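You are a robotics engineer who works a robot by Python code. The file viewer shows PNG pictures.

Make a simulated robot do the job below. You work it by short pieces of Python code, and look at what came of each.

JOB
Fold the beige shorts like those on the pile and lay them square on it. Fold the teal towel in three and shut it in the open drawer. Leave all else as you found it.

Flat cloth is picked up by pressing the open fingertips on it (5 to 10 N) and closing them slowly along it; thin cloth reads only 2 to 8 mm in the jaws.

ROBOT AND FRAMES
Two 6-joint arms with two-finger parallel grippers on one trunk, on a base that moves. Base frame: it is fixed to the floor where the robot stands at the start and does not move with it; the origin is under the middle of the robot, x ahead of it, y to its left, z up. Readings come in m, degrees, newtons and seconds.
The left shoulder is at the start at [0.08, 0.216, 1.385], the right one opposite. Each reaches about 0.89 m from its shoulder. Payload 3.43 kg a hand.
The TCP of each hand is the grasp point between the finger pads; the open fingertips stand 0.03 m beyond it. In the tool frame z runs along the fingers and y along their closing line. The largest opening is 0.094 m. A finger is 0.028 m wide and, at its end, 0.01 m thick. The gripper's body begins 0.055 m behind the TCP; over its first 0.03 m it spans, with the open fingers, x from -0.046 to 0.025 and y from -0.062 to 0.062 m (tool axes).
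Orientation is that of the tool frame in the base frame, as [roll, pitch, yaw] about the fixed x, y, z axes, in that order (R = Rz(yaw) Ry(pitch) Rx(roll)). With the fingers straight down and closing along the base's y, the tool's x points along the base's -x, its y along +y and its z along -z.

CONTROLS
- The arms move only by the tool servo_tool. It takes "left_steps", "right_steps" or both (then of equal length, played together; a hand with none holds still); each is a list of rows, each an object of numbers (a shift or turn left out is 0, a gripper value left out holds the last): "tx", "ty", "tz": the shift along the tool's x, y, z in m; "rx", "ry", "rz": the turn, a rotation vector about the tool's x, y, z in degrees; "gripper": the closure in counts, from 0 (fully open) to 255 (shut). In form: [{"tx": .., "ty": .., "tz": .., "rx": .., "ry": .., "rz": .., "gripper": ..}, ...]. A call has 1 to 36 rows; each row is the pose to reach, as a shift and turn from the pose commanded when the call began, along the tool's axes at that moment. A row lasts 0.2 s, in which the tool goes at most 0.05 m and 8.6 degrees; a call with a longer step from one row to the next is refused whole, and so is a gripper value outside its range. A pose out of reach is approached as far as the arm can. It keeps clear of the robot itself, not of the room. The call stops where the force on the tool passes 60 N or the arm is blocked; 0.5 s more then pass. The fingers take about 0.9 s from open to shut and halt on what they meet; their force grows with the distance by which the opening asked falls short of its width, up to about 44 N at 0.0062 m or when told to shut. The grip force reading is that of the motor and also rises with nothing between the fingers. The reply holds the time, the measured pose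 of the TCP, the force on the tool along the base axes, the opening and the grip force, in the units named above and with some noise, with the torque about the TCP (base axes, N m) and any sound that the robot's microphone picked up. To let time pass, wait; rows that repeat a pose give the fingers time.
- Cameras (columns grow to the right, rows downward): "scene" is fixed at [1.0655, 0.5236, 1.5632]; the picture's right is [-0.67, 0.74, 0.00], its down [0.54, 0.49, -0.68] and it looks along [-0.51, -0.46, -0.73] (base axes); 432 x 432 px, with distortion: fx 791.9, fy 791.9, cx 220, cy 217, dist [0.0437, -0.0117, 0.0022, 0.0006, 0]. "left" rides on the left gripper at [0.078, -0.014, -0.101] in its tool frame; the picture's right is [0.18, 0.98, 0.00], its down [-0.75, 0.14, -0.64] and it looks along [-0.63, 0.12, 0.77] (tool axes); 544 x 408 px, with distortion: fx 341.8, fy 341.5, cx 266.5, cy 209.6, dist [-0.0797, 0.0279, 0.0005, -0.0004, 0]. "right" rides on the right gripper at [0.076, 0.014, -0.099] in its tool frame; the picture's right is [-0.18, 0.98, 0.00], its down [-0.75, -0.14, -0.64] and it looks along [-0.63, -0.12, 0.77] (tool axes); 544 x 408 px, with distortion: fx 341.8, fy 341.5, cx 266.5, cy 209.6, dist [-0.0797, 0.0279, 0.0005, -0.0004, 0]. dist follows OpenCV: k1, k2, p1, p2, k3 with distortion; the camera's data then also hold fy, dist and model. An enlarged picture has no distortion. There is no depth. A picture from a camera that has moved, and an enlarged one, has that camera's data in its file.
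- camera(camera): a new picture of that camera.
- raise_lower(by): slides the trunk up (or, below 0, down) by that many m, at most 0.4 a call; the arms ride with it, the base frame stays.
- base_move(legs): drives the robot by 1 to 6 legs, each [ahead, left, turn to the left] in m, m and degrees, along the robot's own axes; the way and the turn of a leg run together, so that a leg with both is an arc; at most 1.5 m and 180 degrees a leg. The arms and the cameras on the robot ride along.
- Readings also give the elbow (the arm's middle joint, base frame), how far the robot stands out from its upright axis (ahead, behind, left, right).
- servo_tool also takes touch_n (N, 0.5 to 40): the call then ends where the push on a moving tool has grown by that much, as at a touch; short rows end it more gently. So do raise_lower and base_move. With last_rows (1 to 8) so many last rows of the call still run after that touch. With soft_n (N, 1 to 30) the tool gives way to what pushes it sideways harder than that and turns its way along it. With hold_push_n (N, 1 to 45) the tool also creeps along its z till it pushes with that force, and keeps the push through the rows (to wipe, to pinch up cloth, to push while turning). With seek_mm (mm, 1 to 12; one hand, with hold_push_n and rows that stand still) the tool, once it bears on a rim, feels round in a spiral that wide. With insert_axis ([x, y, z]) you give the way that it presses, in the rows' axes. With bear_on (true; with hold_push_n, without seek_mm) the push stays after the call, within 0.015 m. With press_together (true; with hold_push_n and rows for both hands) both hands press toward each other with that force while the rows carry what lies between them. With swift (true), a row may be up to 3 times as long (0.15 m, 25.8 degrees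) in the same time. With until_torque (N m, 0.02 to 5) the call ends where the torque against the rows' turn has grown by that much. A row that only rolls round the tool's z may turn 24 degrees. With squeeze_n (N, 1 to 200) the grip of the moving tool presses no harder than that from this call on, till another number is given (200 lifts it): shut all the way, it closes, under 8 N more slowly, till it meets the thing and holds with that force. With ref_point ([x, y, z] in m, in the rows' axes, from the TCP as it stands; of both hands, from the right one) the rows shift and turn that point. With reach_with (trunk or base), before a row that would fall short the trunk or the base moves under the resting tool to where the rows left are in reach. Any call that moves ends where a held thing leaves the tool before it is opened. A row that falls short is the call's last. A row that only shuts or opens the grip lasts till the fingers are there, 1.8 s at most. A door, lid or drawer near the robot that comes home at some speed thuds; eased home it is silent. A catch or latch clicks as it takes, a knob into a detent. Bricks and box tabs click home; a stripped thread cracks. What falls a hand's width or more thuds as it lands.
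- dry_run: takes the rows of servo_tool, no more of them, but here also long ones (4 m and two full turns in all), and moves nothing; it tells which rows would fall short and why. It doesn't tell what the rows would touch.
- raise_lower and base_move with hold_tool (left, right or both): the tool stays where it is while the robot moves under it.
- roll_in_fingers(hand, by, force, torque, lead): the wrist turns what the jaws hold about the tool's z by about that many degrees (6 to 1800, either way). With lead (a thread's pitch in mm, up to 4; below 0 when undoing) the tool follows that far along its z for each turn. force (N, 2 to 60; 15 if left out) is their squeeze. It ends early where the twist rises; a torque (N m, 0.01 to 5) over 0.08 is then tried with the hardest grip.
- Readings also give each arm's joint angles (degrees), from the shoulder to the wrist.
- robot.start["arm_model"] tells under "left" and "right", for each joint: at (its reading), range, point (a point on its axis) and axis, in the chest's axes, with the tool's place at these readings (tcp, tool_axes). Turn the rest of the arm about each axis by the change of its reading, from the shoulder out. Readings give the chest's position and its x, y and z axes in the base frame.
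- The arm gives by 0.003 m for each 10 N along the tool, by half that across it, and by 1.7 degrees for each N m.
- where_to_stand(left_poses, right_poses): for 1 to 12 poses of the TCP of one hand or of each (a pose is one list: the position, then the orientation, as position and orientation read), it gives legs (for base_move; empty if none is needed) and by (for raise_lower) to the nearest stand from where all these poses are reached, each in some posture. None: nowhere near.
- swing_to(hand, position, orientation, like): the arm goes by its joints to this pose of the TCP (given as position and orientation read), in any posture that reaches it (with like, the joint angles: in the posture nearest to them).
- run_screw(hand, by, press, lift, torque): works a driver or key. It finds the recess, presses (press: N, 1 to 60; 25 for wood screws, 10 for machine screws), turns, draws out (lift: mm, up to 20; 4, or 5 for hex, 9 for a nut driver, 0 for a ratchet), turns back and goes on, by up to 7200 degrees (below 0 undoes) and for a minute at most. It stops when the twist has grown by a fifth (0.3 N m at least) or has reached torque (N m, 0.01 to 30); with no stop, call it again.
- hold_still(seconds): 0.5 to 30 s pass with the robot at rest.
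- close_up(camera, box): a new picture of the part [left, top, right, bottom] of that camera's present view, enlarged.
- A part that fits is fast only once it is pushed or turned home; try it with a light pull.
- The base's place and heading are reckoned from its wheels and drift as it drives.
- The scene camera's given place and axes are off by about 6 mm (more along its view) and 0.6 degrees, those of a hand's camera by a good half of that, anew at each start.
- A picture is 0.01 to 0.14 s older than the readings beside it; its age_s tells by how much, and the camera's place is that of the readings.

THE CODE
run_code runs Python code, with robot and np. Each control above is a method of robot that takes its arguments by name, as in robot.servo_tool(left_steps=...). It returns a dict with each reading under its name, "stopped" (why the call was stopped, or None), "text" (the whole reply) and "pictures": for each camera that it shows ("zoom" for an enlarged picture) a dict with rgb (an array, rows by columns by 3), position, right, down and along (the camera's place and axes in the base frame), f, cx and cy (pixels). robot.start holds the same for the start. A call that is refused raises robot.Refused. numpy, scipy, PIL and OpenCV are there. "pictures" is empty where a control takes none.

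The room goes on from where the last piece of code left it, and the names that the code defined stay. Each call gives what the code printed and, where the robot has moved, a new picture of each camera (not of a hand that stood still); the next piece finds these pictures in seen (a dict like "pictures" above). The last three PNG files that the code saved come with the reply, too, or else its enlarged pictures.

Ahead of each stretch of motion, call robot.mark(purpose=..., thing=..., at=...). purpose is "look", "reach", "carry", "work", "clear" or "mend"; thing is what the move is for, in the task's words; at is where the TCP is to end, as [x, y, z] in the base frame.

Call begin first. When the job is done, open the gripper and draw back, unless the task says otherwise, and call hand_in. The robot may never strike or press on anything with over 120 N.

Request:
begin()

```text
The code runs in /workdir/runs/start0.
t: 0.0
left_position: [0.4754, 0.1919, 0.9294]
left_orientation: [-180.0, 0.1, 180.0]
left_wrist_force: [0.0, 0.0, 0.0]
left_moment: [0.0, 0.0, 0.0]
left_gripper_width: 0.0939
left_grip_force: 0.0
left_joint angles: [-3.4, 8.9, 0.0, 106.5, 0.0, -115.2, 3.4]
left_elbow: [0.172, 0.21, 1.032]
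right_position: [0.4854, -0.2053, 0.881]
right_orientation: [-180.0, -0.1, -180.0]
right_wrist_force: [0.0, 0.0, 0.0]
right_moment: [0.0, 0.0, 0.0]
right_gripper_width: 0.0939
right_grip_force: 0.0
right_joint angles: [-1.5, 8.6, 0.0, 97.9, 0.0, -106.5, 1.5]
right_elbow: [0.171, -0.213, 1.032]
trunk travel left (down, up): [-0.716, 0.124]
robot x, y, heading: [0.0027, 0.0007, -0.1]
stands out: [0.53, 0.39, 0.37, 0.37]
chest position: [0.0003, -0.0, 1.3845]
chest axes: [[1.0, 0.0, -0.0002], [0.0, 1.0, 0.0], [0.0002, 0.0, 1.0]]
at 0 s; pictures: scene, right, left
```

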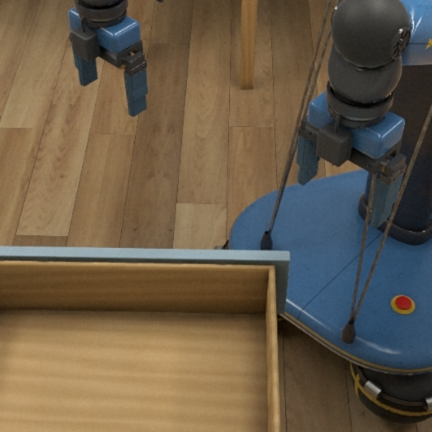

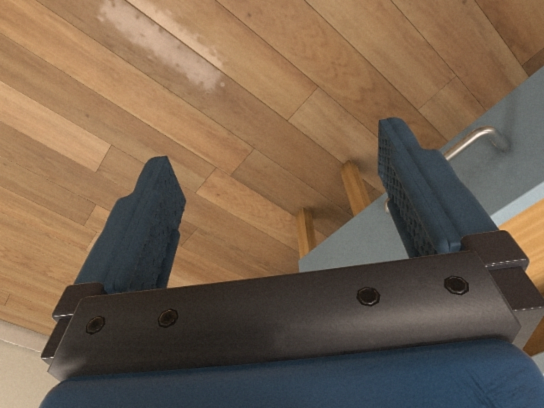

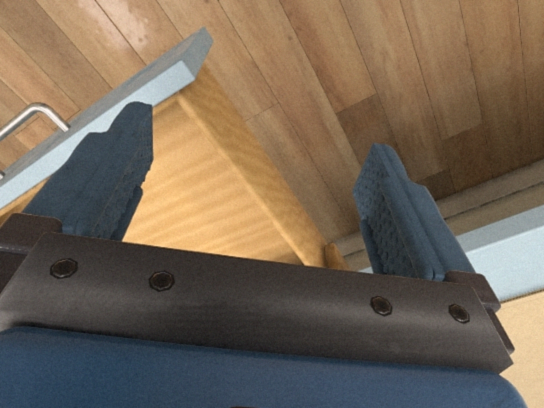

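```python
import json
s=robot.start
for k,v in s.items():
    if k not in('pictures',): print(k, v)
for c,p in s['pictures'].items():
    print(c,{k:v for k,v in p.items() if k!='rgb'})
from PIL import Image
for c,p in s['pictures'].items():
    Image.fromarray(p['rgb']).resize((p['rgb'].shape[1]*2,p['rgb'].shape[0]*2),Image.LANCZOS).save(f'{c}0.png')
```

```text
stopped None
text t: 0.0
left_position: [0.4754, 0.1919, 0.9294]
left_orientation: [-180.0, 0.1, 180.0]
left_wrist_force: [0.0, 0.0, 0.0]
left_moment: [0.0, 0.0, 0.0]
left_gripper_width: 0.0939
left_grip_force: 0.0
left_joint angles: [-3.4, 8.9, 0.0, 106.5, 0.0, -115.2, 3.4]
left_elbow: [0.172, 0.21, 1.032]
right_position: [0.4854, -0.2053, 0.881]
right_orientation: [-180.0, -0.1, -180.0]
right_wrist_force: [0.0, 0.0, 0.0]
right_moment: [0.0, 0.0, 0.0]
right_gripper_width: 0.0939
right_grip_force: 0.0
right_joint angles: [-1.5, 8.6, 0.0, 97.9, 0.0, -106.5, 1.5]
right_elbow: [0.171, -0.213, 1.032]
trunk travel left (down, up): [-0.716, 0.124]
robot x, y, heading: [0.0027, 0.0007, -0.1]
stands out: [0.53, 0.39, 0.37, 0.37]
chest position: [0.0003, -0.0, 1.3845]
chest axes: [[1.0, 0.0, -0.0002], [0.0, 1.0, 0.0], [0.0002, 0.0, 1.0]]
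t 0.0
left_position [0.4754, 0.1919, 0.9294]
left_orientation [-180.0, 0.1, 180.0]
left_wrist_force [0.0, 0.0, 0.0]
left_moment [0.0, 0.0, 0.0]
left_gripper_width 0.0939
left_grip_force 0.0
left_joint angles [-3.4, 8.9, 0.0, 106.5, 0.0, -115.2, 3.4]
left_elbow [0.172, 0.21, 1.032]
right_position [0.4854, -0.2053, 0.881]
right_orientation [-180.0, -0.1, -180.0]
right_wrist_force [0.0, 0.0, 0.0]
right_moment [0.0, 0.0, 0.0]
right_gripper_width 0.0939
right_grip_force 0.0
right_joint angles [-1.5, 8.6, 0.0, 97.9, 0.0, -106.5, 1.5]
right_elbow [0.171, -0.213, 1.032]
trunk travel left (down, up) [-0.716, 0.124]
robot x, y, heading [0.0027, 0.0007, -0.1]
stands out [0.53, 0.39, 0.37, 0.37]
chest position [0.0003, -0.0, 1.3845]
chest axes [[1.0, 0.0, -0.0002], [0.0, 1.0, 0.0], [0.0002, 0.0, 1.0]]
arm_model {'left': {'at': [-3.45, 8.87, 0.0, 106.45, -0.04, -115.17, 3.39], 'range': [[-107.0, 107.0], [-66.0, 124.0], [0.0, 0.0], [2.0, 147.0], [-164.0, 164.0], [-115.0, 115.0], [-172.0, 172.0]], 'point': [[0.0797, 0.2156, 0.1021], [0.0797, 0.2156, 0.0002], [0.0965, 0.2146, -0.1072], [0.1721, 0.2101, -0.3521], [0.2796, 0.2036, -0.3421], [0.4744, 0.1919, -0.2497], [0.4746, 0.1919, -0.3197]], 'axis': [[-0.0002, 0.0, 1.0], [-0.0601, -0.9982, 0.0], [0.0, 0.0, 0.0], [-0.0601, -0.9982, 0.0], [-0.9022, 0.0543, -0.428], [-0.0599, -0.9982, -0.0006], [-0.0029, -0.0004, 1.0]], 'slides': [False, False, False, False, False, False, False], 'tcp': [0.475, 0.1919, -0.4547], 'tool_axes': [[-1.0, 0.0007, -0.0029], [0.0007, 1.0, 0.0004], [0.0029, 0.0004, -1.0]]}, 'right': {'at': [-1.47, 8.57, 0.0, 97.91, -0.03, -106.53, 1.48], 'range': [[-107.0, 107.0], [-66.0, 124.0], [0.0, 0.0], [2.0, 147.0], [-164.0, 164.0], [-115.0, 115.0], [-172.0, 172.0]], 'point': [[0.0797, -0.2156, 0.1021], [0.0797, -0.2156, 0.0002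], [0.0959, -0.2152, -0.1073], [0.1703, -0.2133, -0.3526], [0.2783, -0.2105, -0.3593], [0.4853, -0.2052, -0.298], [0.4852, -0.2053, -0.368]], 'axis': [[0.0002, 0.0, -1.0], [0.0257, -0.9997, 0.0], [0.0, 0.0, 0.0], [0.0257, -0.9997, 0.0], [0.9586, 0.0246, 0.2838], [0.0255, -0.9997, 0.0006], [-0.0008, -0.0006, -1.0]], 'slides': [False, False, False, False, False, False, False], 'tcp': [0.4851, -0.2053, -0.503], 'tool_axes': [[-1.0, 0.0003, 0.0008], [0.0003, 1.0, -0.0006], [-0.0008, -0.0006, -1.0]]}}
scene {'position': array([1.0655, 0.5236, 1.5632]), 'right': array([-0.6696,  0.7427,  0.    ]), 'down': array([ 0.5419,  0.4885, -0.684 ]), 'along': array([-0.508 , -0.458 , -0.7295]), 'f': 791.9, 'cx': 220.0, 'cy': 217.0, 'fy': 791.9, 'dist': array([ 0.0437, -0.0117,  0.0022,  0.0006,  0.    ]), 'model': 'radial', 'age_s': 0.044}
right {'position': array([ 0.4089, -0.1909,  0.9803]), 'right': array([ 0.184 ,  0.983 , -0.0013]), 'down': array([ 0.7551, -0.1405,  0.6405]), 'along': array([ 0.6293, -0.1188, -0.768 ]), 'f': 341.8, 'cx': 266.5, 'cy': 209.6, 'fy': 341.5, 'dist': array([-0.0797,  0.0279,  0.0005, -0.0004,  0.    ]), 'model': 'radial', 'age_s': 0.044}
left {'position': array([0.3975, 0.1779, 1.0297]), 'right': array([-1.838e-01,  9.829e-01, -2.000e-04]), 'down': array([0.7528, 0.1409, 0.643 ]), 'along': array([ 0.6321,  0.118 , -0.7658]), 'f': 341.8, 'cx': 266.5, 'cy': 209.6, 'fy': 341.5, 'dist': array([-0.0797,  0.0279,  0.0005, -0.0004,  0.    ]), 'model': 'radial', 'age_s': 0.036}
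at 0 s; pictures: scene0.png, right0.png, left0.png
```

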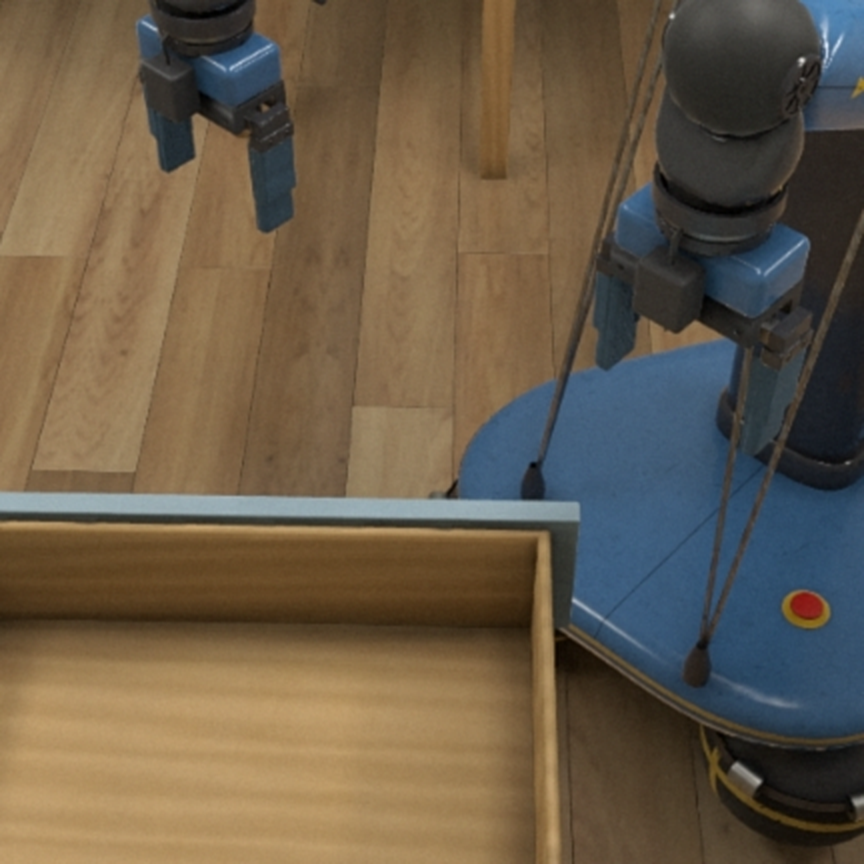

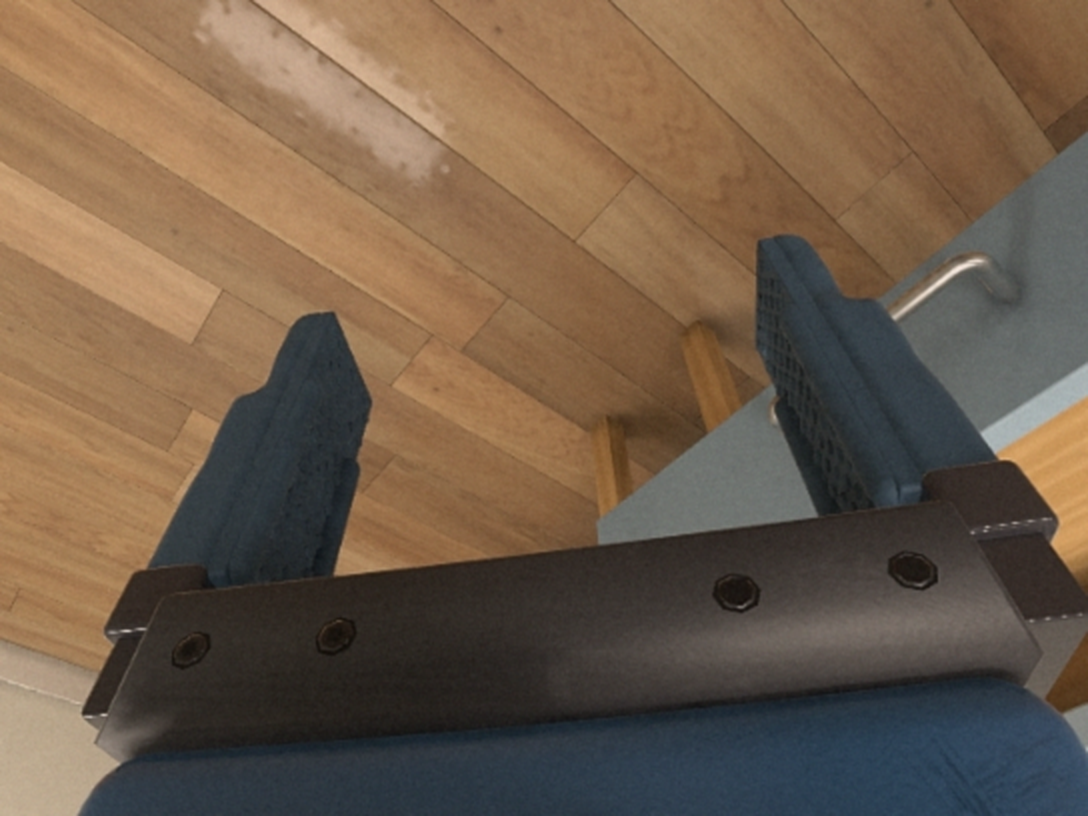

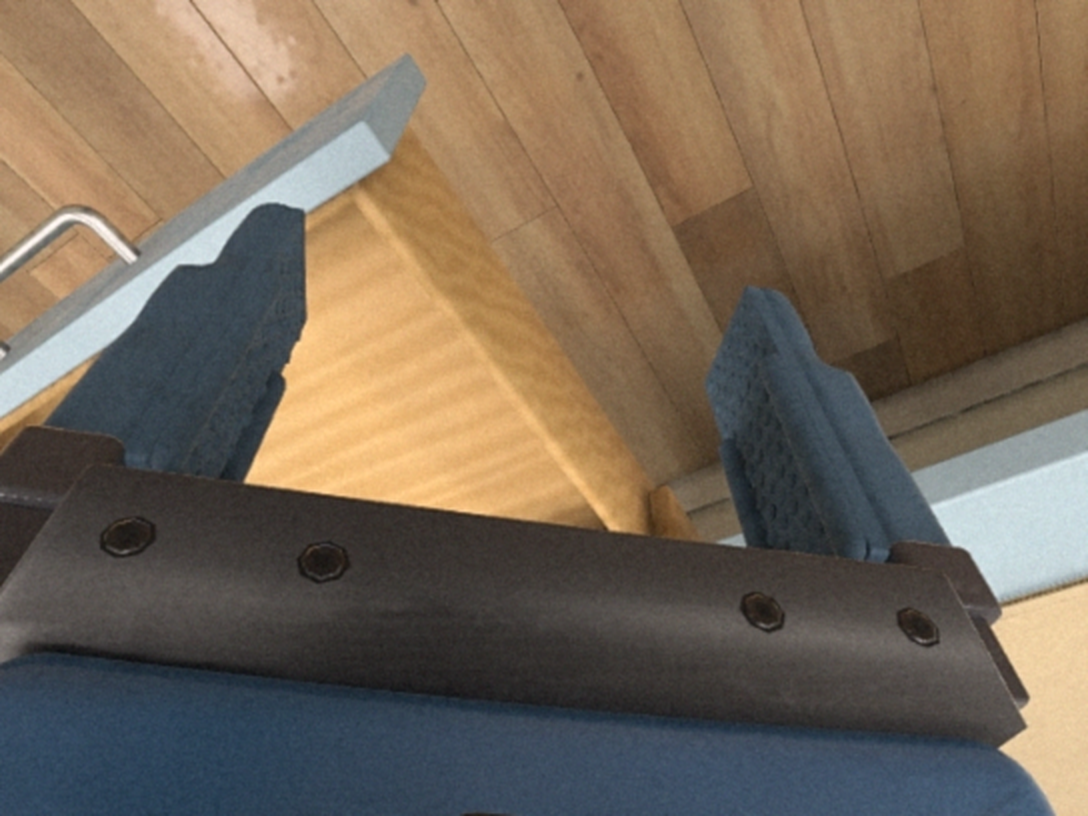

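```python
import cv2
from scipy.spatial.transform import Rotation as Rot
np.set_printoptions(precision=4,suppress=True,linewidth=150)
def K_of(p): return np.array([[p['f'],0,p['cx']],[0,p.get('fy',p['f']),p['cy']],[0,0,1.]])
def D_of(p): 
    d=p.get('dist',None)
    return np.zeros(5) if d is None else np.array(d,float)
def ray(p,u,v):
    x=cv2.undistortPointsIter(np.array([[[u,v]]],float),K_of(p),D_of(p),None,None,(cv2.TERM_CRITERIA_COUNT|cv2.TERM_CRITERIA_EPS,50,1e-9))[0,0]
    d=np.array(p['along'])+x[0]*np.array(p['right'])+x[1]*np.array(p['down'])
    return np.array(p['position']),d/np.linalg.norm(d)
def onz(p,u,v,z):
    o,d=ray(p,u,v); return o+d*(z-o[2])/d[2]
def proj(p,P):
    P=np.atleast_2d(np.array(P,float))-np.array(p['position'])
    C=np.stack([P@np.array(p['right']),P@np.array(p['down']),P@np.array(p['along'])],1)
    uv,_=cv2.projectPoints(C,np.zeros(3),np.zeros(3),K_of(p),D_of(p))
    return uv[:,0,:]
def tri(*obs):
    A=np.zeros((3,3));b=np.zeros(3);rs=[]
    for p,u,v in obs:
        o,d=ray(p,u,v);M=np.eye(3)-np.outer(d,d);A+=M;b+=M@o;rs.append((o,M))
    X=np.linalg.solve(A,b)
    return X,[float(np.linalg.norm(M@(X-o))) for o,M in rs]
P0=s['pictures'];S,L,R=P0['scene'],P0['left'],P0['right']
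print('front top outer corner',tri((S,289,252),(L,182.5,61)))
print('front top inner corner',tri((S,289,260),(L,194.5,78.5)))
print('front bottom inner corner',tri((S,284.5,313),(L,212.5,41)))
print('side top at front',tri((S,272,266),(L,179,95)))
for nm,uv in dict(a=(0,246),b=(289,252)).items(): print(nm,onz(S,*uv,0.7))
print('leg1',onz(R,349,163,0),'leg2',onz(R,304,209,0),'leg scene',onz(S,247,88,0))
print('wall base L',onz(L,330,245,0),onz(L,543,160,0))
print('wall base R',onz(R,0,320,0),onz(R,50,335,0))
```

```text
front top outer corner (array([0.4878, 0.1278, 0.754 ]), [0.00013587104601056233, 0.00013587104601059112])
front top inner corner (array([0.4997, 0.1377, 0.7555]), [0.0005866480476943029, 0.0005866480476942899])
front bottom inner corner (array([0.4991, 0.1378, 0.6373]), [1.9561116130850082e-05, 1.9561116130799602e-05])
side top at front (array([0.5185, 0.1245, 0.749 ]), [0.0007139054357592907, 0.0007139054357592136])
a [ 0.719  -0.2156  0.7   ]
b [0.4492 0.1012 0.7   ]
leg1 [ 1.0618 -0.0314  0.    ] leg2 [ 1.2349 -0.2044  0.    ] leg scene [-0.5002 -0.772   0.    ]
wall base L [1.3936 0.6433 0.    ] [0.8286 1.2851 0.    ]
wall base R [ 1.7164 -1.9141  0.    ] [ 1.8993 -1.7224  0.    ]
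at 0 s; pictures: none, as the robot has not moved
```

```python
a=onz(S,0,246.5,0.754);b=onz(S,289,252,0.754);d=(b-a);print(a,b,np.degrees(np.arctan2(d[1],d[0])))
for z in (0.76,0.78,0.8):
    print(z,[onz(L,*uv,z) for uv in [(467,255),(543,220),(500,301),(543,286),(465,238),(543,205)]])
print('drawer side',onz(L,179,95,0.749),onz(L,305,264,0.749))
print('right end of drawer front bottom',onz(R,299,261,0.637),onz(R,543,67,0.637))
r=robot.close_up(camera='left',box=[300,150,544,333]);Image.fromarray(r['pictures']['zoom']['rgb']).save('z1.png')
print({k:v for k,v in r['pictures']['zoom'].items() if k!='rgb'},r['pictures']['zoom']['rgb'].shape)
```

```text
[ 0.7412 -0.1686  0.754 ] [0.4878 0.1276 0.754 ] 130.54707705346408
0.76 [array([0.6456, 0.4681, 0.76  ]), array([0.5784, 0.5229, 0.76  ]), array([0.7238, 0.5704, 0.76  ]), array([0.6834, 0.6091, 0.76  ]), array([0.62  , 0.4494, 0.76  ]), array([0.5595, 0.5075, 0.76  ])]
0.78 [array([0.6272, 0.4466, 0.78  ]), array([0.565 , 0.4973, 0.78  ]), array([0.6996, 0.5413, 0.78  ]), array([0.6622, 0.5772, 0.78  ]), array([0.6035, 0.4293, 0.78  ]), array([0.5475, 0.4831, 0.78  ])]
0.8 [array([0.6088, 0.4251, 0.8   ]), array([0.5516, 0.4717, 0.8   ]), array([0.6754, 0.5121, 0.8   ]), array([0.641 , 0.5452, 0.8   ]), array([0.587 , 0.4092, 0.8   ]), array([0.5355, 0.4586, 0.8   ])]
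drawer side [0.5183 0.1252 0.749 ] [0.7072 0.2844 0.749 ]
right end of drawer front bottom [ 0.7978 -0.2146  0.637 ] [0.557  0.0642 0.637 ]
{'position': array([0.3975, 0.1779, 1.0297]), 'right': array([-0.1838,  0.9829, -0.0002]), 'down': array([0.7528, 0.1409, 0.643 ]), 'along': array([ 0.6321,  0.118 , -0.7658]), 'f': 719.8, 'cx': -70.8, 'cy': 134.1, 'age_s': 0.036} (410, 544, 3)
at 0 s; pictures: z1.png
```

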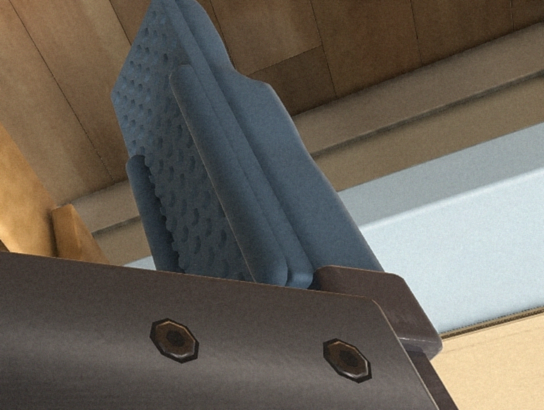

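```python
from scipy.optimize import least_squares
AM=s['arm_model']
def fk(hand,q,links=False):
    m=AM[hand];T=np.eye(4);pts=[]
    for i in range(7):
        a=np.array(m['axis'][i]);p=np.array(m['point'][i])
        pts.append((T@np.r_[p,1])[:3])
        if np.linalg.norm(a)<.5: continue
        Rm=Rot.from_rotvec(a/np.linalg.norm(a)*np.radians(q[i]-m['at'][i])).as_matrix()
        A=np.eye(4);A[:3,:3]=Rm;A[:3,3]=p-Rm@p;T=T@A
    P=(T@np.r_[m['tcp'],1])[:3];Rm=T[:3,:3]@np.array(m['tool_axes']).T
    return (P,Rm,pts) if links else (P,Rm)
IDX=[0,1,3,4,5,6]
def ik(hand,P,Rm,q0=None):
    m=AM[hand];q0=np.array(m['at'] if q0 is None else q0,float)
    lo=np.array([m['range'][i][0] for i in IDX]);hi=np.array([m['range'][i][1] for i in IDX])
    def f(x):
        q=np.zeros(7);q[IDX]=x;p,r=fk(hand,q)
        return np.r_[(p-P),0.3*Rot.from_matrix(r@Rm.T).as_rotvec()]
    r=least_squares(f,np.clip(q0[IDX],lo+.01,hi-.01),bounds=(lo,hi),x_scale=50,xtol=1e-6,ftol=1e-8)
    q=np.zeros(7);q[IDX]=r.x;return q,np.linalg.norm(r.fun)
def Rz(a): return Rot.from_euler('z',a,degrees=True).as_matrix()
def Ry(a): return Rot.from_euler('y',a,degrees=True).as_matrix()
def Rx(a): return Rot.from_euler('x',a,degrees=True).as_matrix()
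RD=np.diag([-1.,1,-1])
def rpy(o): return Rot.from_euler('xyz',o,degrees=True).as_matrix()
def to_rpy(Rm): return [float(x) for x in Rot.from_matrix(Rm).as_euler('xyz',degrees=True)]
# chest-frame reach test: fingers pitched forward by a
for a in (0,10,20,30):
    print('pitch',a)
    for z in (-0.3,-0.25,-0.2,-0.15,-0.1):
        print(z,[ (x,round(ik('left',np.array([x,0.2,z]),Ry(-a)@RD)[1],3)) for x in (0.45,0.5,0.55,0.6,0.65,0.7,0.75)])
```

```text
pitch 0
-0.3 [(0.45, np.float64(0.113)), (0.5, np.float64(0.104)), (0.55, np.float64(0.088)), (0.6, np.float64(0.064)), (0.65, np.float64(0.031)), (0.7, np.float64(0.0)), (0.75, np.float64(0.0))]
-0.25 [(0.45, np.float64(0.147)), (0.5, np.float64(0.137)), (0.55, np.float64(0.12)), (0.6, np.float64(0.095)), (0.65, np.float64(0.058)), (0.7, np.float64(0.015)), (0.75, np.float64(0.0))]
-0.2 [(0.45, np.float64(0.181)), (0.5, np.float64(0.17)), (0.55, np.float64(0.151)), (0.6, np.float64(0.123)), (0.65, np.float64(0.08)), (0.7, np.float64(0.033)), (0.75, np.float64(0.0))]
-0.15 [(0.45, np.float64(0.214)), (0.5, np.float64(0.202)), (0.55, np.float64(0.181)), (0.6, np.float64(0.131)), (0.65, np.float64(0.09)), (0.7, np.float64(0.043)), (0.75, np.float64(0.0))]
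-0.1 [(0.45, np.float64(0.247)), (0.5, np.float64(0.232)), (0.55, np.float64(0.208)), (0.6, np.float64(0.126)), (0.65, np.float64(0.084)), (0.7, np.float64(0.044)), (0.75, np.float64(0.0))]
pitch 10
-0.3 [(0.45, np.float64(0.075)), (0.5, np.float64(0.067)), (0.55, np.float64(0.053)), (0.6, np.float64(0.033)), (0.65, np.float64(0.007)), (0.7, np.float64(0.0)), (0.75, np.float64(0.0))]
-0.25 [(0.45, np.float64(0.109)), (0.5, np.float64(0.1)), (0.55, np.float64(0.085)), (0.6, np.float64(0.064)), (0.65, np.float64(0.036)), (0.7, np.float64(0.001)), (0.75, np.float64(0.0))]
-0.2 [(0.45, np.float64(0.143)), (0.5, np.float64(0.133)), (0.55, np.float64(0.116)), (0.6, np.float64(0.093)), (0.65, np.float64(0.063)), (0.7, np.float64(0.024)), (0.75, np.float64(0.0))]
-0.15 [(0.45, np.float64(0.176)), (0.5, np.float64(0.164)), (0.55, np.float64(0.146)), (0.6, np.float64(0.121)), (0.65, np.float64(0.086)), (0.7, np.float64(0.044)), (0.75, np.float64(0.0))]
-0.1 [(0.45, np.float64(0.209)), (0.5, np.float64(0.195)), (0.55, np.float64(0.174)), (0.6, np.float64(0.145)), (0.65, np.float64(0.105)), (0.7, np.float64(0.057)), (0.75, np.float64(0.007))]
pitch 20
-0.3 [(0.45, np.float64(0.037)), (0.5, np.float64(0.03)), (0.55, np.float64(0.017)), (0.6, np.float64(0.0)), (0.65, np.float64(0.0)), (0.7, np.float64(0.0)), (0.75, np.float64(0.0))]
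-0.25 [(0.45, np.float64(0.071)), (0.5, np.float64(0.062)), (0.55, np.float64(0.049)), (0.6, np.float64(0.03)), (0.65, np.float64(0.005)), (0.7, np.float64(0.0)), (0.75, np.float64(0.0))]
-0.2 [(0.45, np.float64(0.104)), (0.5, np.float64(0.095)), (0.55, np.float64(0.079)), (0.6, np.float64(0.059)), (0.65, np.float64(0.033)), (0.7, np.float64(0.001)), (0.75, np.float64(0.0))]
-0.15 [(0.45, np.float64(0.138)), (0.5, np.float64(0.126)), (0.55, np.float64(0.109)), (0.6, np.float64(0.087)), (0.65, np.float64(0.058)), (0.7, np.float64(0.023)), (0.75, np.float64(0.0))]
-0.1 [(0.45, np.float64(0.17)), (0.5, np.float64(0.157)), (0.55, np.float64(0.137)), (0.6, np.float64(0.112)), (0.65, np.float64(0.081)), (0.7, np.float64(0.043)), (0.75, np.float64(0.0))]
pitch 30
-0.3 [(0.45, np.float64(0.0)), (0.5, np.float64(0.0)), (0.55, np.float64(0.0)), (0.6, np.float64(0.0)), (0.65, np.float64(0.0)), (0.7, np.float64(0.0)), (0.75, np.float64(0.0))]
-0.25 [(0.45, np.float64(0.033)), (0.5, np.float64(0.024)), (0.55, np.float64(0.011)), (0.6, np.float64(0.0)), (0.65, np.float64(0.0)), (0.7, np.float64(0.0)), (0.75, np.float64(0.0))]
-0.2 [(0.45, np.float64(0.066)), (0.5, np.float64(0.056)), (0.55, np.float64(0.042)), (0.6, np.float64(0.023)), (0.65, np.float64(0.0)), (0.7, np.float64(0.0)), (0.75, np.float64(0.0))]
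-0.15 [(0.45, np.float64(0.1)), (0.5, np.float64(0.088)), (0.55, np.float64(0.071)), (0.6, np.float64(0.05)), (0.65, np.float64(0.025)), (0.7, np.float64(0.0)), (0.75, np.float64(0.0))]
-0.1 [(0.45, np.float64(0.133)), (0.5, np.float64(0.118)), (0.55, np.float64(0.1)), (0.6, np.float64(0.076)), (0.65, np.float64(0.048)), (0.7, np.float64(0.015)), (0.75, np.float64(0.0))]
at 0 s; pictures: none, as the robot has not moved
```

```python
from scipy.spatial.transform import Slerp
last=dict(s)
def upd(r):
    global last
    last={**last,**{k:v for k,v in r.items() if k!='pictures'}}
    return r
def pose(h): return np.array(last[h+'_position'],float),rpy(last[h+'_orientation'])
def rows_from(h,poses,start=None):
    P0,R0=pose(h) if start is None else start
    out=[]
    for it in poses:
        P,Rm=it[0],it[1];t=R0.T@(np.array(P)-P0);rv=np.degrees(Rot.from_matrix(R0.T@Rm).as_rotvec())
        d=dict(tx=float(t[0]),ty=float(t[1]),tz=float(t[2]),rx=float(rv[0]),ry=float(rv[1]),rz=float(rv[2]))
        if len(it)>2 and it[2] is not None: d['gripper']=float(it[2])
        out.append(d)
    return out
def ang(A,B): return np.degrees(Rot.from_matrix(A.T@B).magnitude())
def lerp_pose(a,b,t):
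    Rm=a[1]@Rot.from_rotvec(Rot.from_matrix(a[1].T@b[1]).as_rotvec()*t).as_matrix()
    return (np.array(a[0])*(1-t)+np.array(b[0])*t,Rm)
def dense(wps,m=40,smooth=True):
    # wps: list of (P,R); dense polyline with rounded corners
    out=[wps[0][:2]]
    for a,b in zip(wps[:-1],wps[1:]):
        out+=[lerp_pose(a,b,(i+1)/m) for i in range(m)]
    if smooth and len(wps)>2:
        Ps=np.array([o[0] for o in out]);k=m//4
        Q=Ps.copy()
        for i in range(len(Ps)):
            w=min(k,i,len(Ps)-1-i);Q[i]=Ps[i-w:i+w+1].mean(0)
        out=[(Q[i],out[i][1]) for i in range(len(out))]
    return out
def ease(n):
    # eased fractions for n rows
    v=np.array([min(1,(i+.7)/2.2,(n-i-.3)/2.2) for i in range(n)]);return np.cumsum(v)/v.sum(),1/v.sum()
def plan(paths,v=0.04,w=7.0):
    # paths: {hand: dense list (same length)} -> {hand: row poses}
    N=len(next(iter(paths.values())))
    c=np.zeros(N-1)
    for h,d in paths.items():
        assert len(d)==N
        c=np.maximum(c,[max(np.linalg.norm(d[i+1][0]-d[i][0])/v,ang(d[i][1],d[i+1][1])/w) for i in range(N-1)])
    C=np.r_[0,np.cumsum(c+1e-9)];n=1
    while ease(n)[1]*C[-1]>1: n+=1
    fr=ease(n)[0];out={h:[] for h in paths}
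    for f in fr:
        x=np.interp(f*C[-1],C,np.arange(N));i=min(int(x),N-2)
        for h,d in paths.items(): out[h].append(lerp_pose(d[i],d[i+1],x-i))
    return out
def show(r,keys=('position','orientation','wrist_force','gripper_width','grip_force')):
    print('t',r.get('t'),'stopped:',r.get('stopped'))
    for h in('left','right'):
        print(' ',h,*[f"{k}={r.get(h+'_'+k)}" for k in keys])
    for l in r['text'].split('\n'):
        if not l.startswith(('left_','right_','t:','trunk travel','stands out','chest axes')): print('  |',l)
def run(pl,grip=None,dry=False,quiet=False,**kw):
    n=len(next(iter(pl.values())));r=None
    if grip:
        for h,g in grip.items():
            gs=g if isinstance(g,(list,np.ndarray)) else [g]*n
            pl[h]=[(p[0],p[1],gg) for p,gg in zip(pl[h],gs)]
    for i in range(0,n,36):
        args={h+'_steps':rows_from(h,ps[i:i+36]) for h,ps in pl.items()}
        if dry:
            r=robot.dry_run(**args);print('DRY',n,r['text']);return r
        r=upd(robot.servo_tool(**args,**kw))
        if r['stopped']: break
    if not quiet: show(r)
    return r
def move(left=None,right=None,v=0.04,w=7.0,grip=None,dry=False,**kw):
    paths={}
    for h,wp in(('left',left),('right',right)):
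        if wp is not None:
            if isinstance(wp,tuple): wp=[wp]
            paths[h]=dense([pose(h)]+list(wp))
    return run(plan(paths,v,w),grip,dry,**kw)
TH=40.5;RT=Rz(TH)
def W(n,u,z): return RT@np.array([n,u,z],float)
def Tc(P): return (np.array(P)@RT)
def OR(yaw=0,pitch=0,roll=0): return RT@Rz(yaw)@Ry(-pitch)@Rx(roll)@RD
def fl(P): return [round(float(x),4) for x in P]
robot.mark(purpose='look',thing='table with the shorts, pile and towel',at=fl(W(0.67,0.22,1.2)))
show(upd(robot.raise_lower(by=0.12)))
show(upd(robot.base_move(legs=[[0,0,TH]])))
move(left=(W(0.67,0.22,1.195),OR(0,10)),right=(W(0.67,-0.22,1.195),OR(0,10)),dry=True)
r=move(left=(W(0.67,0.22,1.195),OR(0,10)),right=(W(0.67,-0.22,1.195),OR(0,10)))
```

```text
t 2.0 stopped: None
  left position=[0.4754, 0.1921, 1.0488] orientation=[-180.0, 0.1, 180.0] wrist_force=[0.6, -1.9, 1.3] gripper_width=0.0939 grip_force=0.1
  right position=[0.4848, -0.2053, 1.0005] orientation=[-180.0, -0.1, -180.0] wrist_force=[0.3, -0.8, -0.2] gripper_width=0.0939 grip_force=0.0
  | robot x, y, heading: [0.0027, 0.0007, -0.1]
  | chest position: [0.0002, -0.0, 1.5041]
t 4.3 stopped: None
  left position=[0.23, 0.4587, 1.0491] orientation=[-179.9, 0.1, -138.7] wrist_force=[1.5, 0.4, 1.3] gripper_width=0.0939 grip_force=0.1
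  right position=[0.4996, 0.1666, 1.0011] orientation=[-179.9, -0.1, -138.7] wrist_force=[0.4, 0.2, 0.2] gripper_width=0.0939 grip_force=0.0
  | robot x, y, heading: [-0.0029, 0.0008, 41.3]
  | chest position: [-0.0002, 0.0008, 1.5041]
DRY 9 left hand would fall short: row 2, 3, 4, 5 (row 2: joint 5 at its end (1 is at the shoulder); short by 0.018 m and 0.0 degrees; another posture of the arm reaches the last pose; with reach_with the robot looks for a place from which the rows are in reach)
t 5.8 stopped: None
  left position=[0.2418, 0.4707, 1.059] orientation=[180.0, 1.2, -138.8] wrist_force=[0.6, 0.2, 2.5] gripper_width=0.0939 grip_force=0.0
  right position=[0.5225, 0.1816, 1.0314] orientation=[180.0, 1.3, -138.7] wrist_force=[-0.5, -0.9, 0.4] gripper_width=0.0939 grip_force=0.2
  | left hand out of reach, approached as far as the arm can: row 2 (row 2: joint 5 at its end (1 is at the shoulder); short by 0.018 m and 0.0 degrees)
  | left joints allow a turn about the tool's z of: [170.0, -170.0]
  | right joints allow a turn about the tool's z of: [170.0, -170.0]
  | robot x, y, heading: [-0.0028, 0.0008, 41.3]
  | chest position: [0.0004, 0.0003, 1.5041]
at 6 s; pictures: scene, right, left
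```

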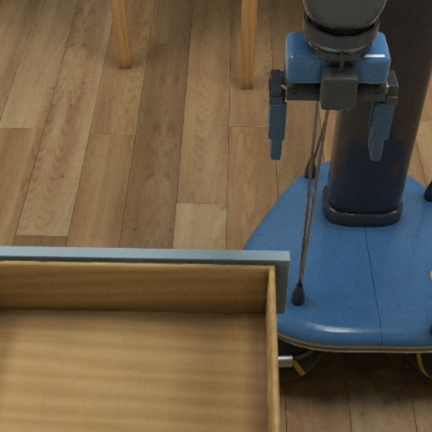

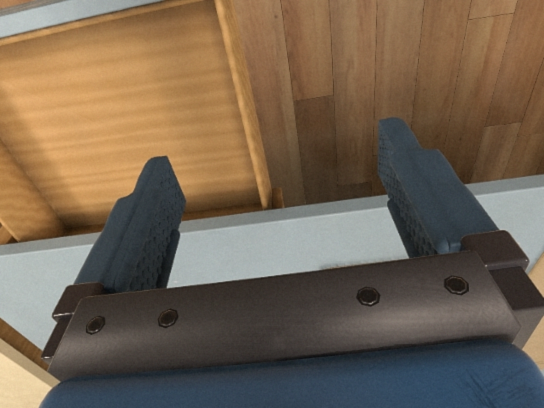

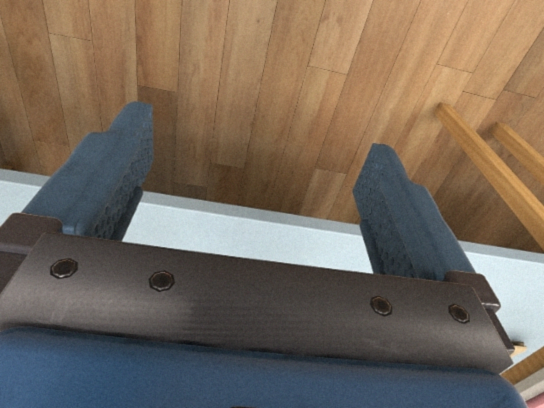

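```python
def ok(r): 
    t=r['text']; return ('fall short' not in t) or ('no row' in t.lower())
def go(left=None,right=None,v=0.04,w=7.0,grip=None,**kw):
    paths={}
    for h,wp in(('left',left),('right',right)):
        if wp is not None:
            if isinstance(wp,tuple): wp=[wp]
            paths[h]=dense([pose(h)]+list(wp))
    return gop(plan(paths,v,w),grip,**kw)
def gop(pl,grip=None,check_only=False,**kw):
    n=len(next(iter(pl.values())))
    idx=np.unique(np.linspace(0,n-1,min(n,36)).round().astype(int))
    d=robot.dry_run(**{h+'_steps':rows_from(h,[ps[i] for i in idx]) for h,ps in pl.items()})
    if check_only or 'would fall short' in d['text']:
        print('NOT RUN' ,n,d['text']);return None
    return run(pl,grip,**kw)
r=go(left=[(W(0.59,0.22,1.10),OR(0,13)),(W(0.67,0.22,1.195),OR(0,14))],right=[(W(0.59,-0.22,1.10),OR(0,13)),(W(0.67,-0.22,1.195),OR(0,14))])
```

```text
t 7.9 stopped: None
  left position=[0.366, 0.6016, 1.1954] orientation=[179.9, 14.1, -139.7] wrist_force=[0.6, -1.9, 1.8] gripper_width=0.0939 grip_force=0.0
  right position=[0.6519, 0.2674, 1.1948] orientation=[-179.9, 14.0, -139.5] wrist_force=[-1.2, -1.6, 1.6] gripper_width=0.0939 grip_force=0.1
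  | left joints allow a turn about the tool's z of: [170.0, -170.0]
  | right joints allow a turn about the tool's z of: [170.0, -170.0]
  | robot x, y, heading: [-0.0029, 0.0008, 41.3]
  | chest position: [0.0002, 0.0001, 1.5041]
at 8 s; pictures: scene, right, left
```

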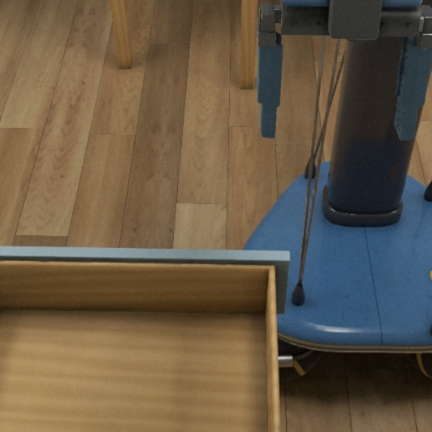

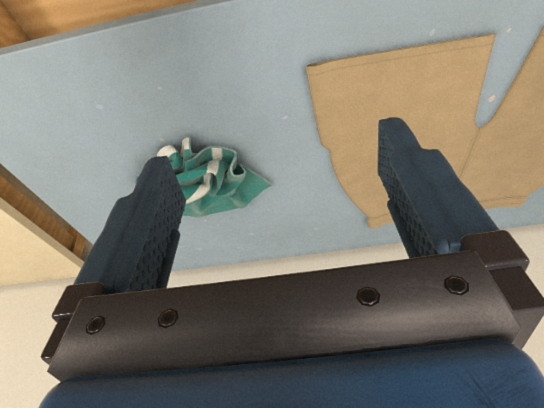

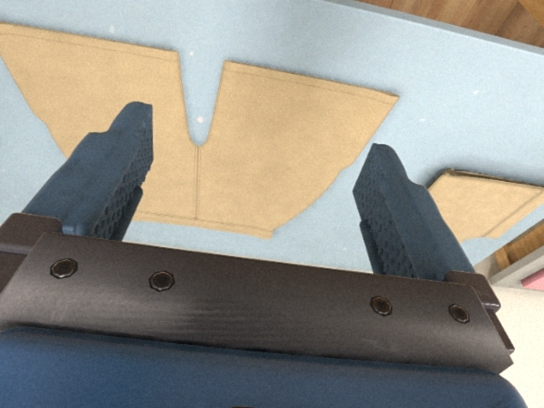

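```python
V1=dict(seen)
def zoom(cam,box,name=None,scale=2):
    p=robot.close_up(camera=cam,box=box)['pictures']['zoom']
    if name: Image.fromarray(p['rgb']).resize((int(p['rgb'].shape[1]*scale),int(p['rgb'].shape[0]*scale)),Image.LANCZOS).save(name)
    return p
Zp=zoom('left',[404,150,544,255],'pile.png')
Zt=zoom('right',[140,120,290,232],'towel.png')
print(tri((V1['left'],178,51),(V1['right'],495,34)))
print(tri((V1['left'],199,145),(V1['right'],479,127)))
def topview(pics,n0,n1,u0,u1,z,res=0.001,name=None,grid=0.05,masks=True):
    # picture: up = +n (away from the robot), left = +u
    H=int((n1-n0)/res);Wd=int((u1-u0)/res)
    nn=n1-(np.arange(H)+.5)*res;uu=u1-(np.arange(Wd)+.5)*res
    NN,UU=np.meshgrid(nn,uu,indexing='ij');Pw=np.stack([NN,UU,np.full_like(NN,z)],-1).reshape(-1,3)@RT.T
    out=np.zeros((H,Wd,3),np.uint8);filled=np.zeros((H,Wd),bool)
    for p,mk in pics:
        C=Pw-np.array(p['position']);zc=C@np.array(p['along']);x=C@np.array(p['right'])/zc;y=C@np.array(p['down'])/zc
        k=D_of(p);r2=x*x+y*y;f=1+k[0]*r2+k[1]*r2**2
        xd=x*f+2*k[2]*x*y+k[3]*(r2+2*x*x);yd=y*f+k[2]*(r2+2*y*y)+2*k[3]*x*y
        mx=(xd*p['f']+p['cx']).reshape(H,Wd).astype(np.float32);my=(yd*p.get('fy',p['f'])+p['cy']).reshape(H,Wd).astype(np.float32)
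        im=cv2.remap(p['rgb'],mx,my,cv2.INTER_CUBIC)
        m=np.ones(p['rgb'].shape[:2],np.uint8) if mk is None else mk
        v=(cv2.remap(m,mx,my,cv2.INTER_NEAREST)>0)&(zc.reshape(H,Wd)>0.01)&(r2.reshape(H,Wd)<2.5)&~filled
        out[v]=im[v];filled|=v
    raw=out.copy()
    if grid:
        ov=out.copy()
        for n in np.arange(np.ceil(n0/grid),n1/grid):
            y=int(round((n1-n*grid)/res));cv2.line(ov,(0,y),(Wd,y),(255,255,0),1)
        for u in np.arange(np.ceil(u0/grid),u1/grid):
            x=int(round((u1-u*grid)/res));cv2.line(ov,(x,0),(x,H),(255,255,0),1)
        out=cv2.addWeighted(out,.75,ov,.25,0)
        for n in np.arange(np.ceil(n0/grid),n1/grid):
            y=int(round((n1-n*grid)/res));cv2.putText(out,f'{n*grid:.2f}',(2,y+4),0,0.4,(255,0,0),1,cv2.LINE_AA)
        for u in np.arange(np.ceil(u0/grid),u1/grid):
            x=int(round((u1-u*grid)/res));cv2.putText(out,f'{u*grid:.2f}',(x-16,H-4-12*(int(u)%2)),0,0.4,(255,0,0),1,cv2.LINE_AA)
    if name: Image.fromarray(out).save(name)
    return raw
def polymask(polys):
    m=np.ones((408,544),np.uint8)
    for p in polys: cv2.fillPoly(m,[np.array(p,np.int32)],0)
    return m
ML=polymask([[(0,222),(20,208),(88,130),(105,128),(128,98),(156,100),(157,170),(127,238),(370,268),(350,190),(370,140),(392,142),(412,178),(430,184),(475,268),(490,272),(503,305),(520,350),(544,408),(0,408)]])
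MR=polymask([[(0,408),(38,355),(50,312),(62,284),(74,280),(114,196),(130,191),(146,155),(170,153),(189,200),(170,284),(406,255),(375,175),(376,116),(404,115),(424,146),(442,148),(500,228),(512,230),(532,262),(544,290),(544,408)]])
```

```text
(array([0.5866, 0.6346, 0.7972]), [0.004809353802649042, 0.00480935380264894])
(array([0.7087, 0.7852, 0.792 ]), [0.0038258681393721367, 0.0038258681393720656])
at 8 s; pictures: pile.png, towel.png
```

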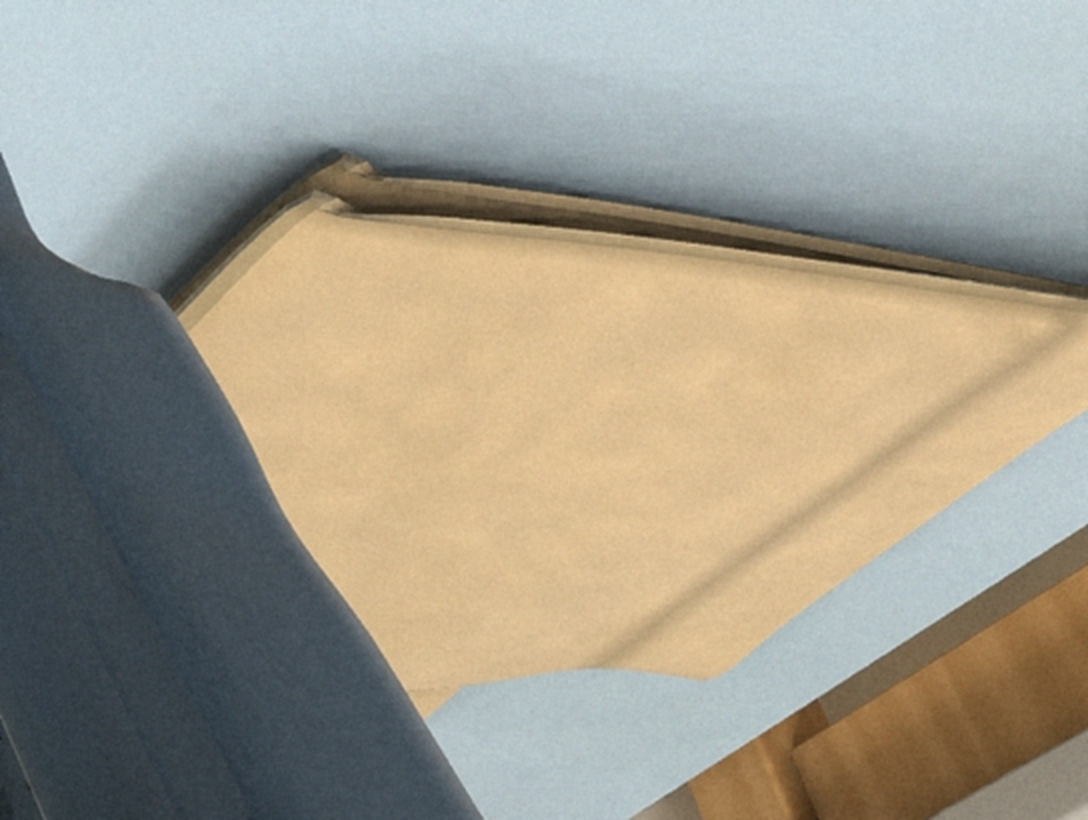

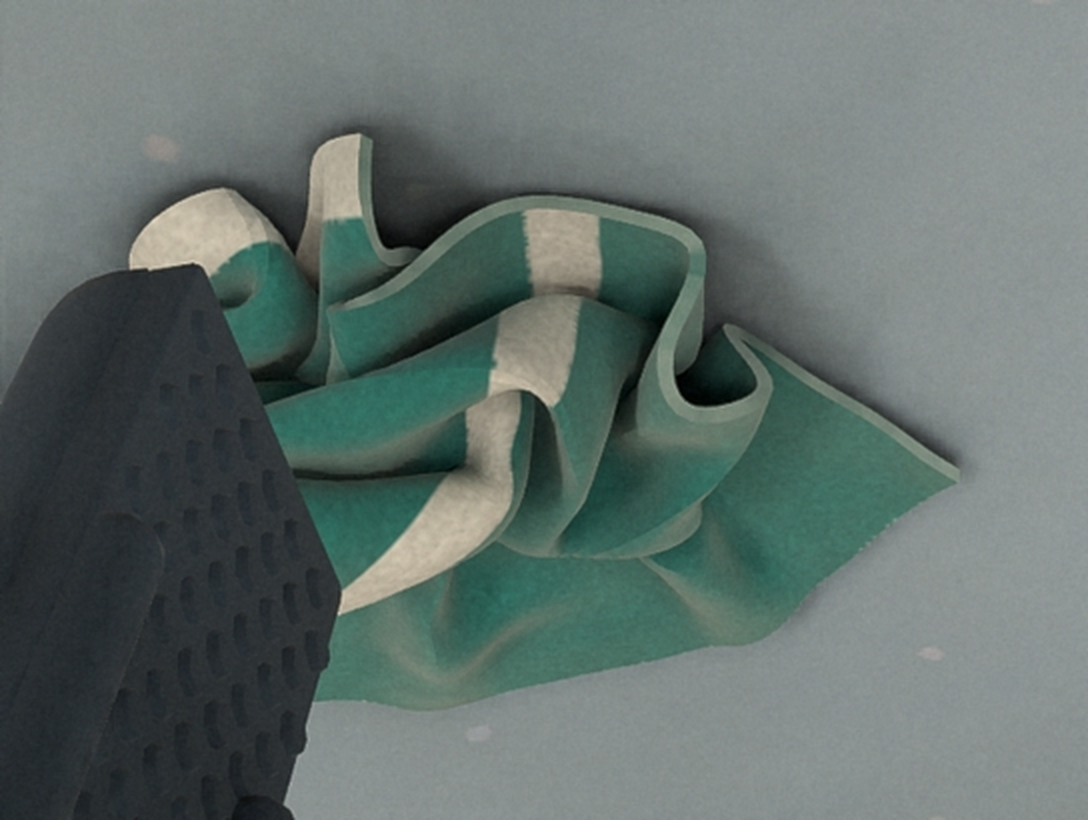

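```python
_=topview([(V1['left'],ML),(V1['right'],MR)],0.7,1.55,-0.85,0.95,0.792,res=0.0013,name='top.png')
_=topview([(V1['right'],MR)],0.7,1.55,-0.85,0.35,0.792,res=0.0013,name='topR.png')
_=topview([(Zp,None)],0.85,1.45,0.45,1.0,0.81,res=0.0007,name='topP.png')
```

```text
at 8 s; pictures: top.png, topR.png, topP.png
```

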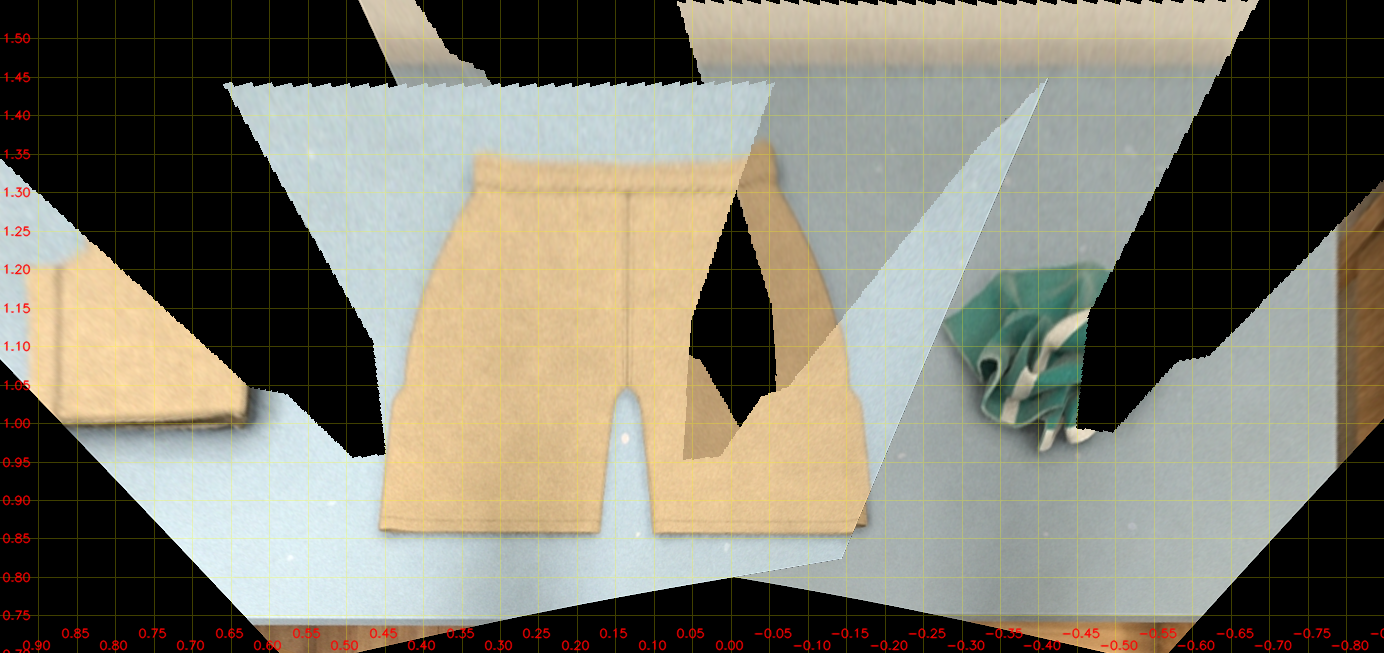

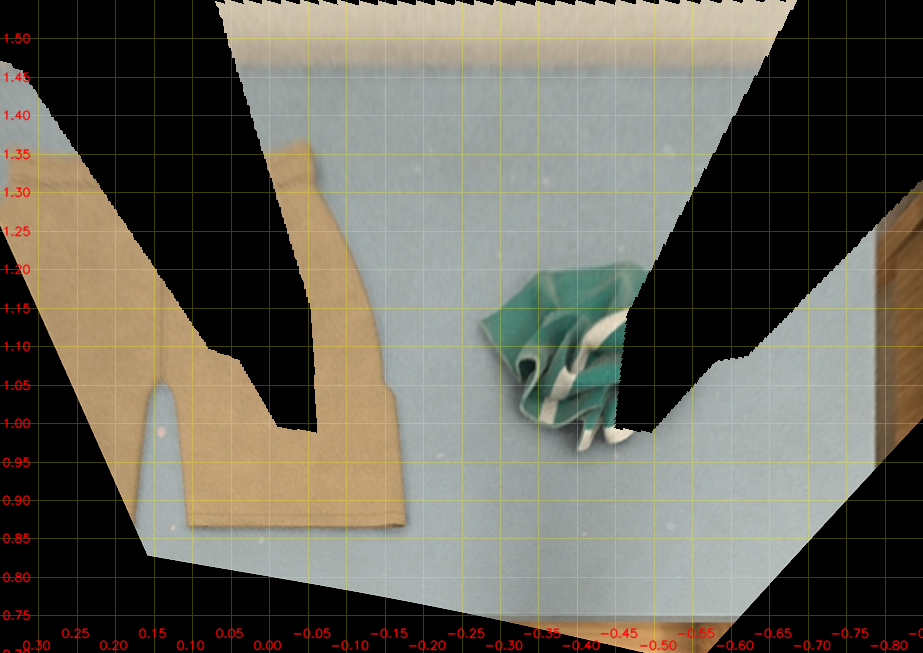

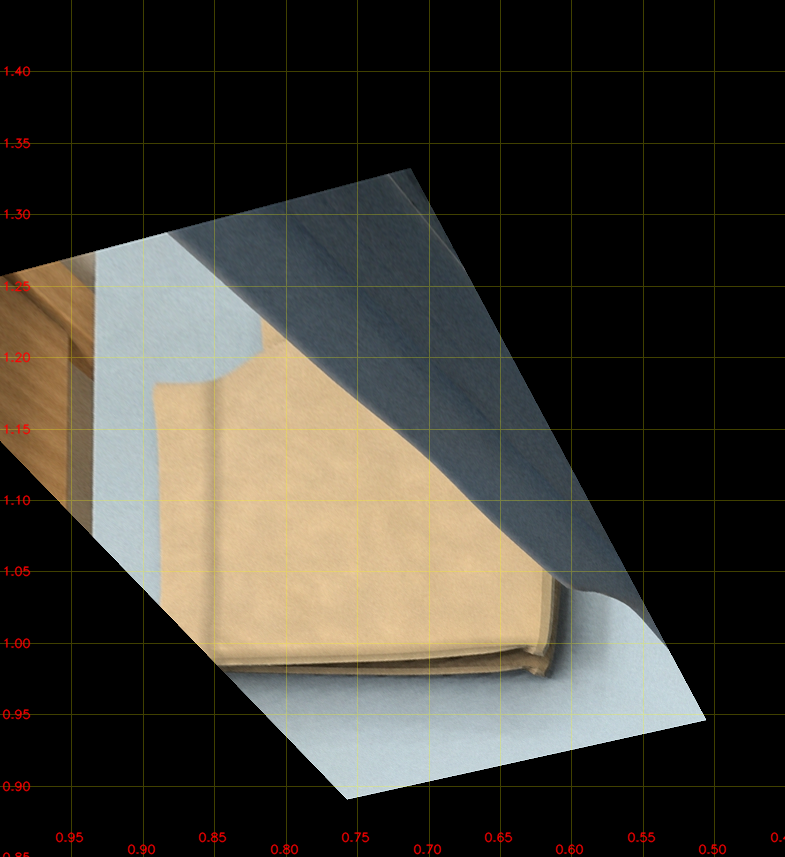

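```python
Z1=zoom('left',[422,155,492,208],'pile1.png')
Z2=zoom('left',[474,160,544,213],'pile2.png')
Z3=zoom('left',[454,195,544,263],'pile3.png')
```

```text
at 8 s; pictures: pile1.png, pile2.png, pile3.png
```

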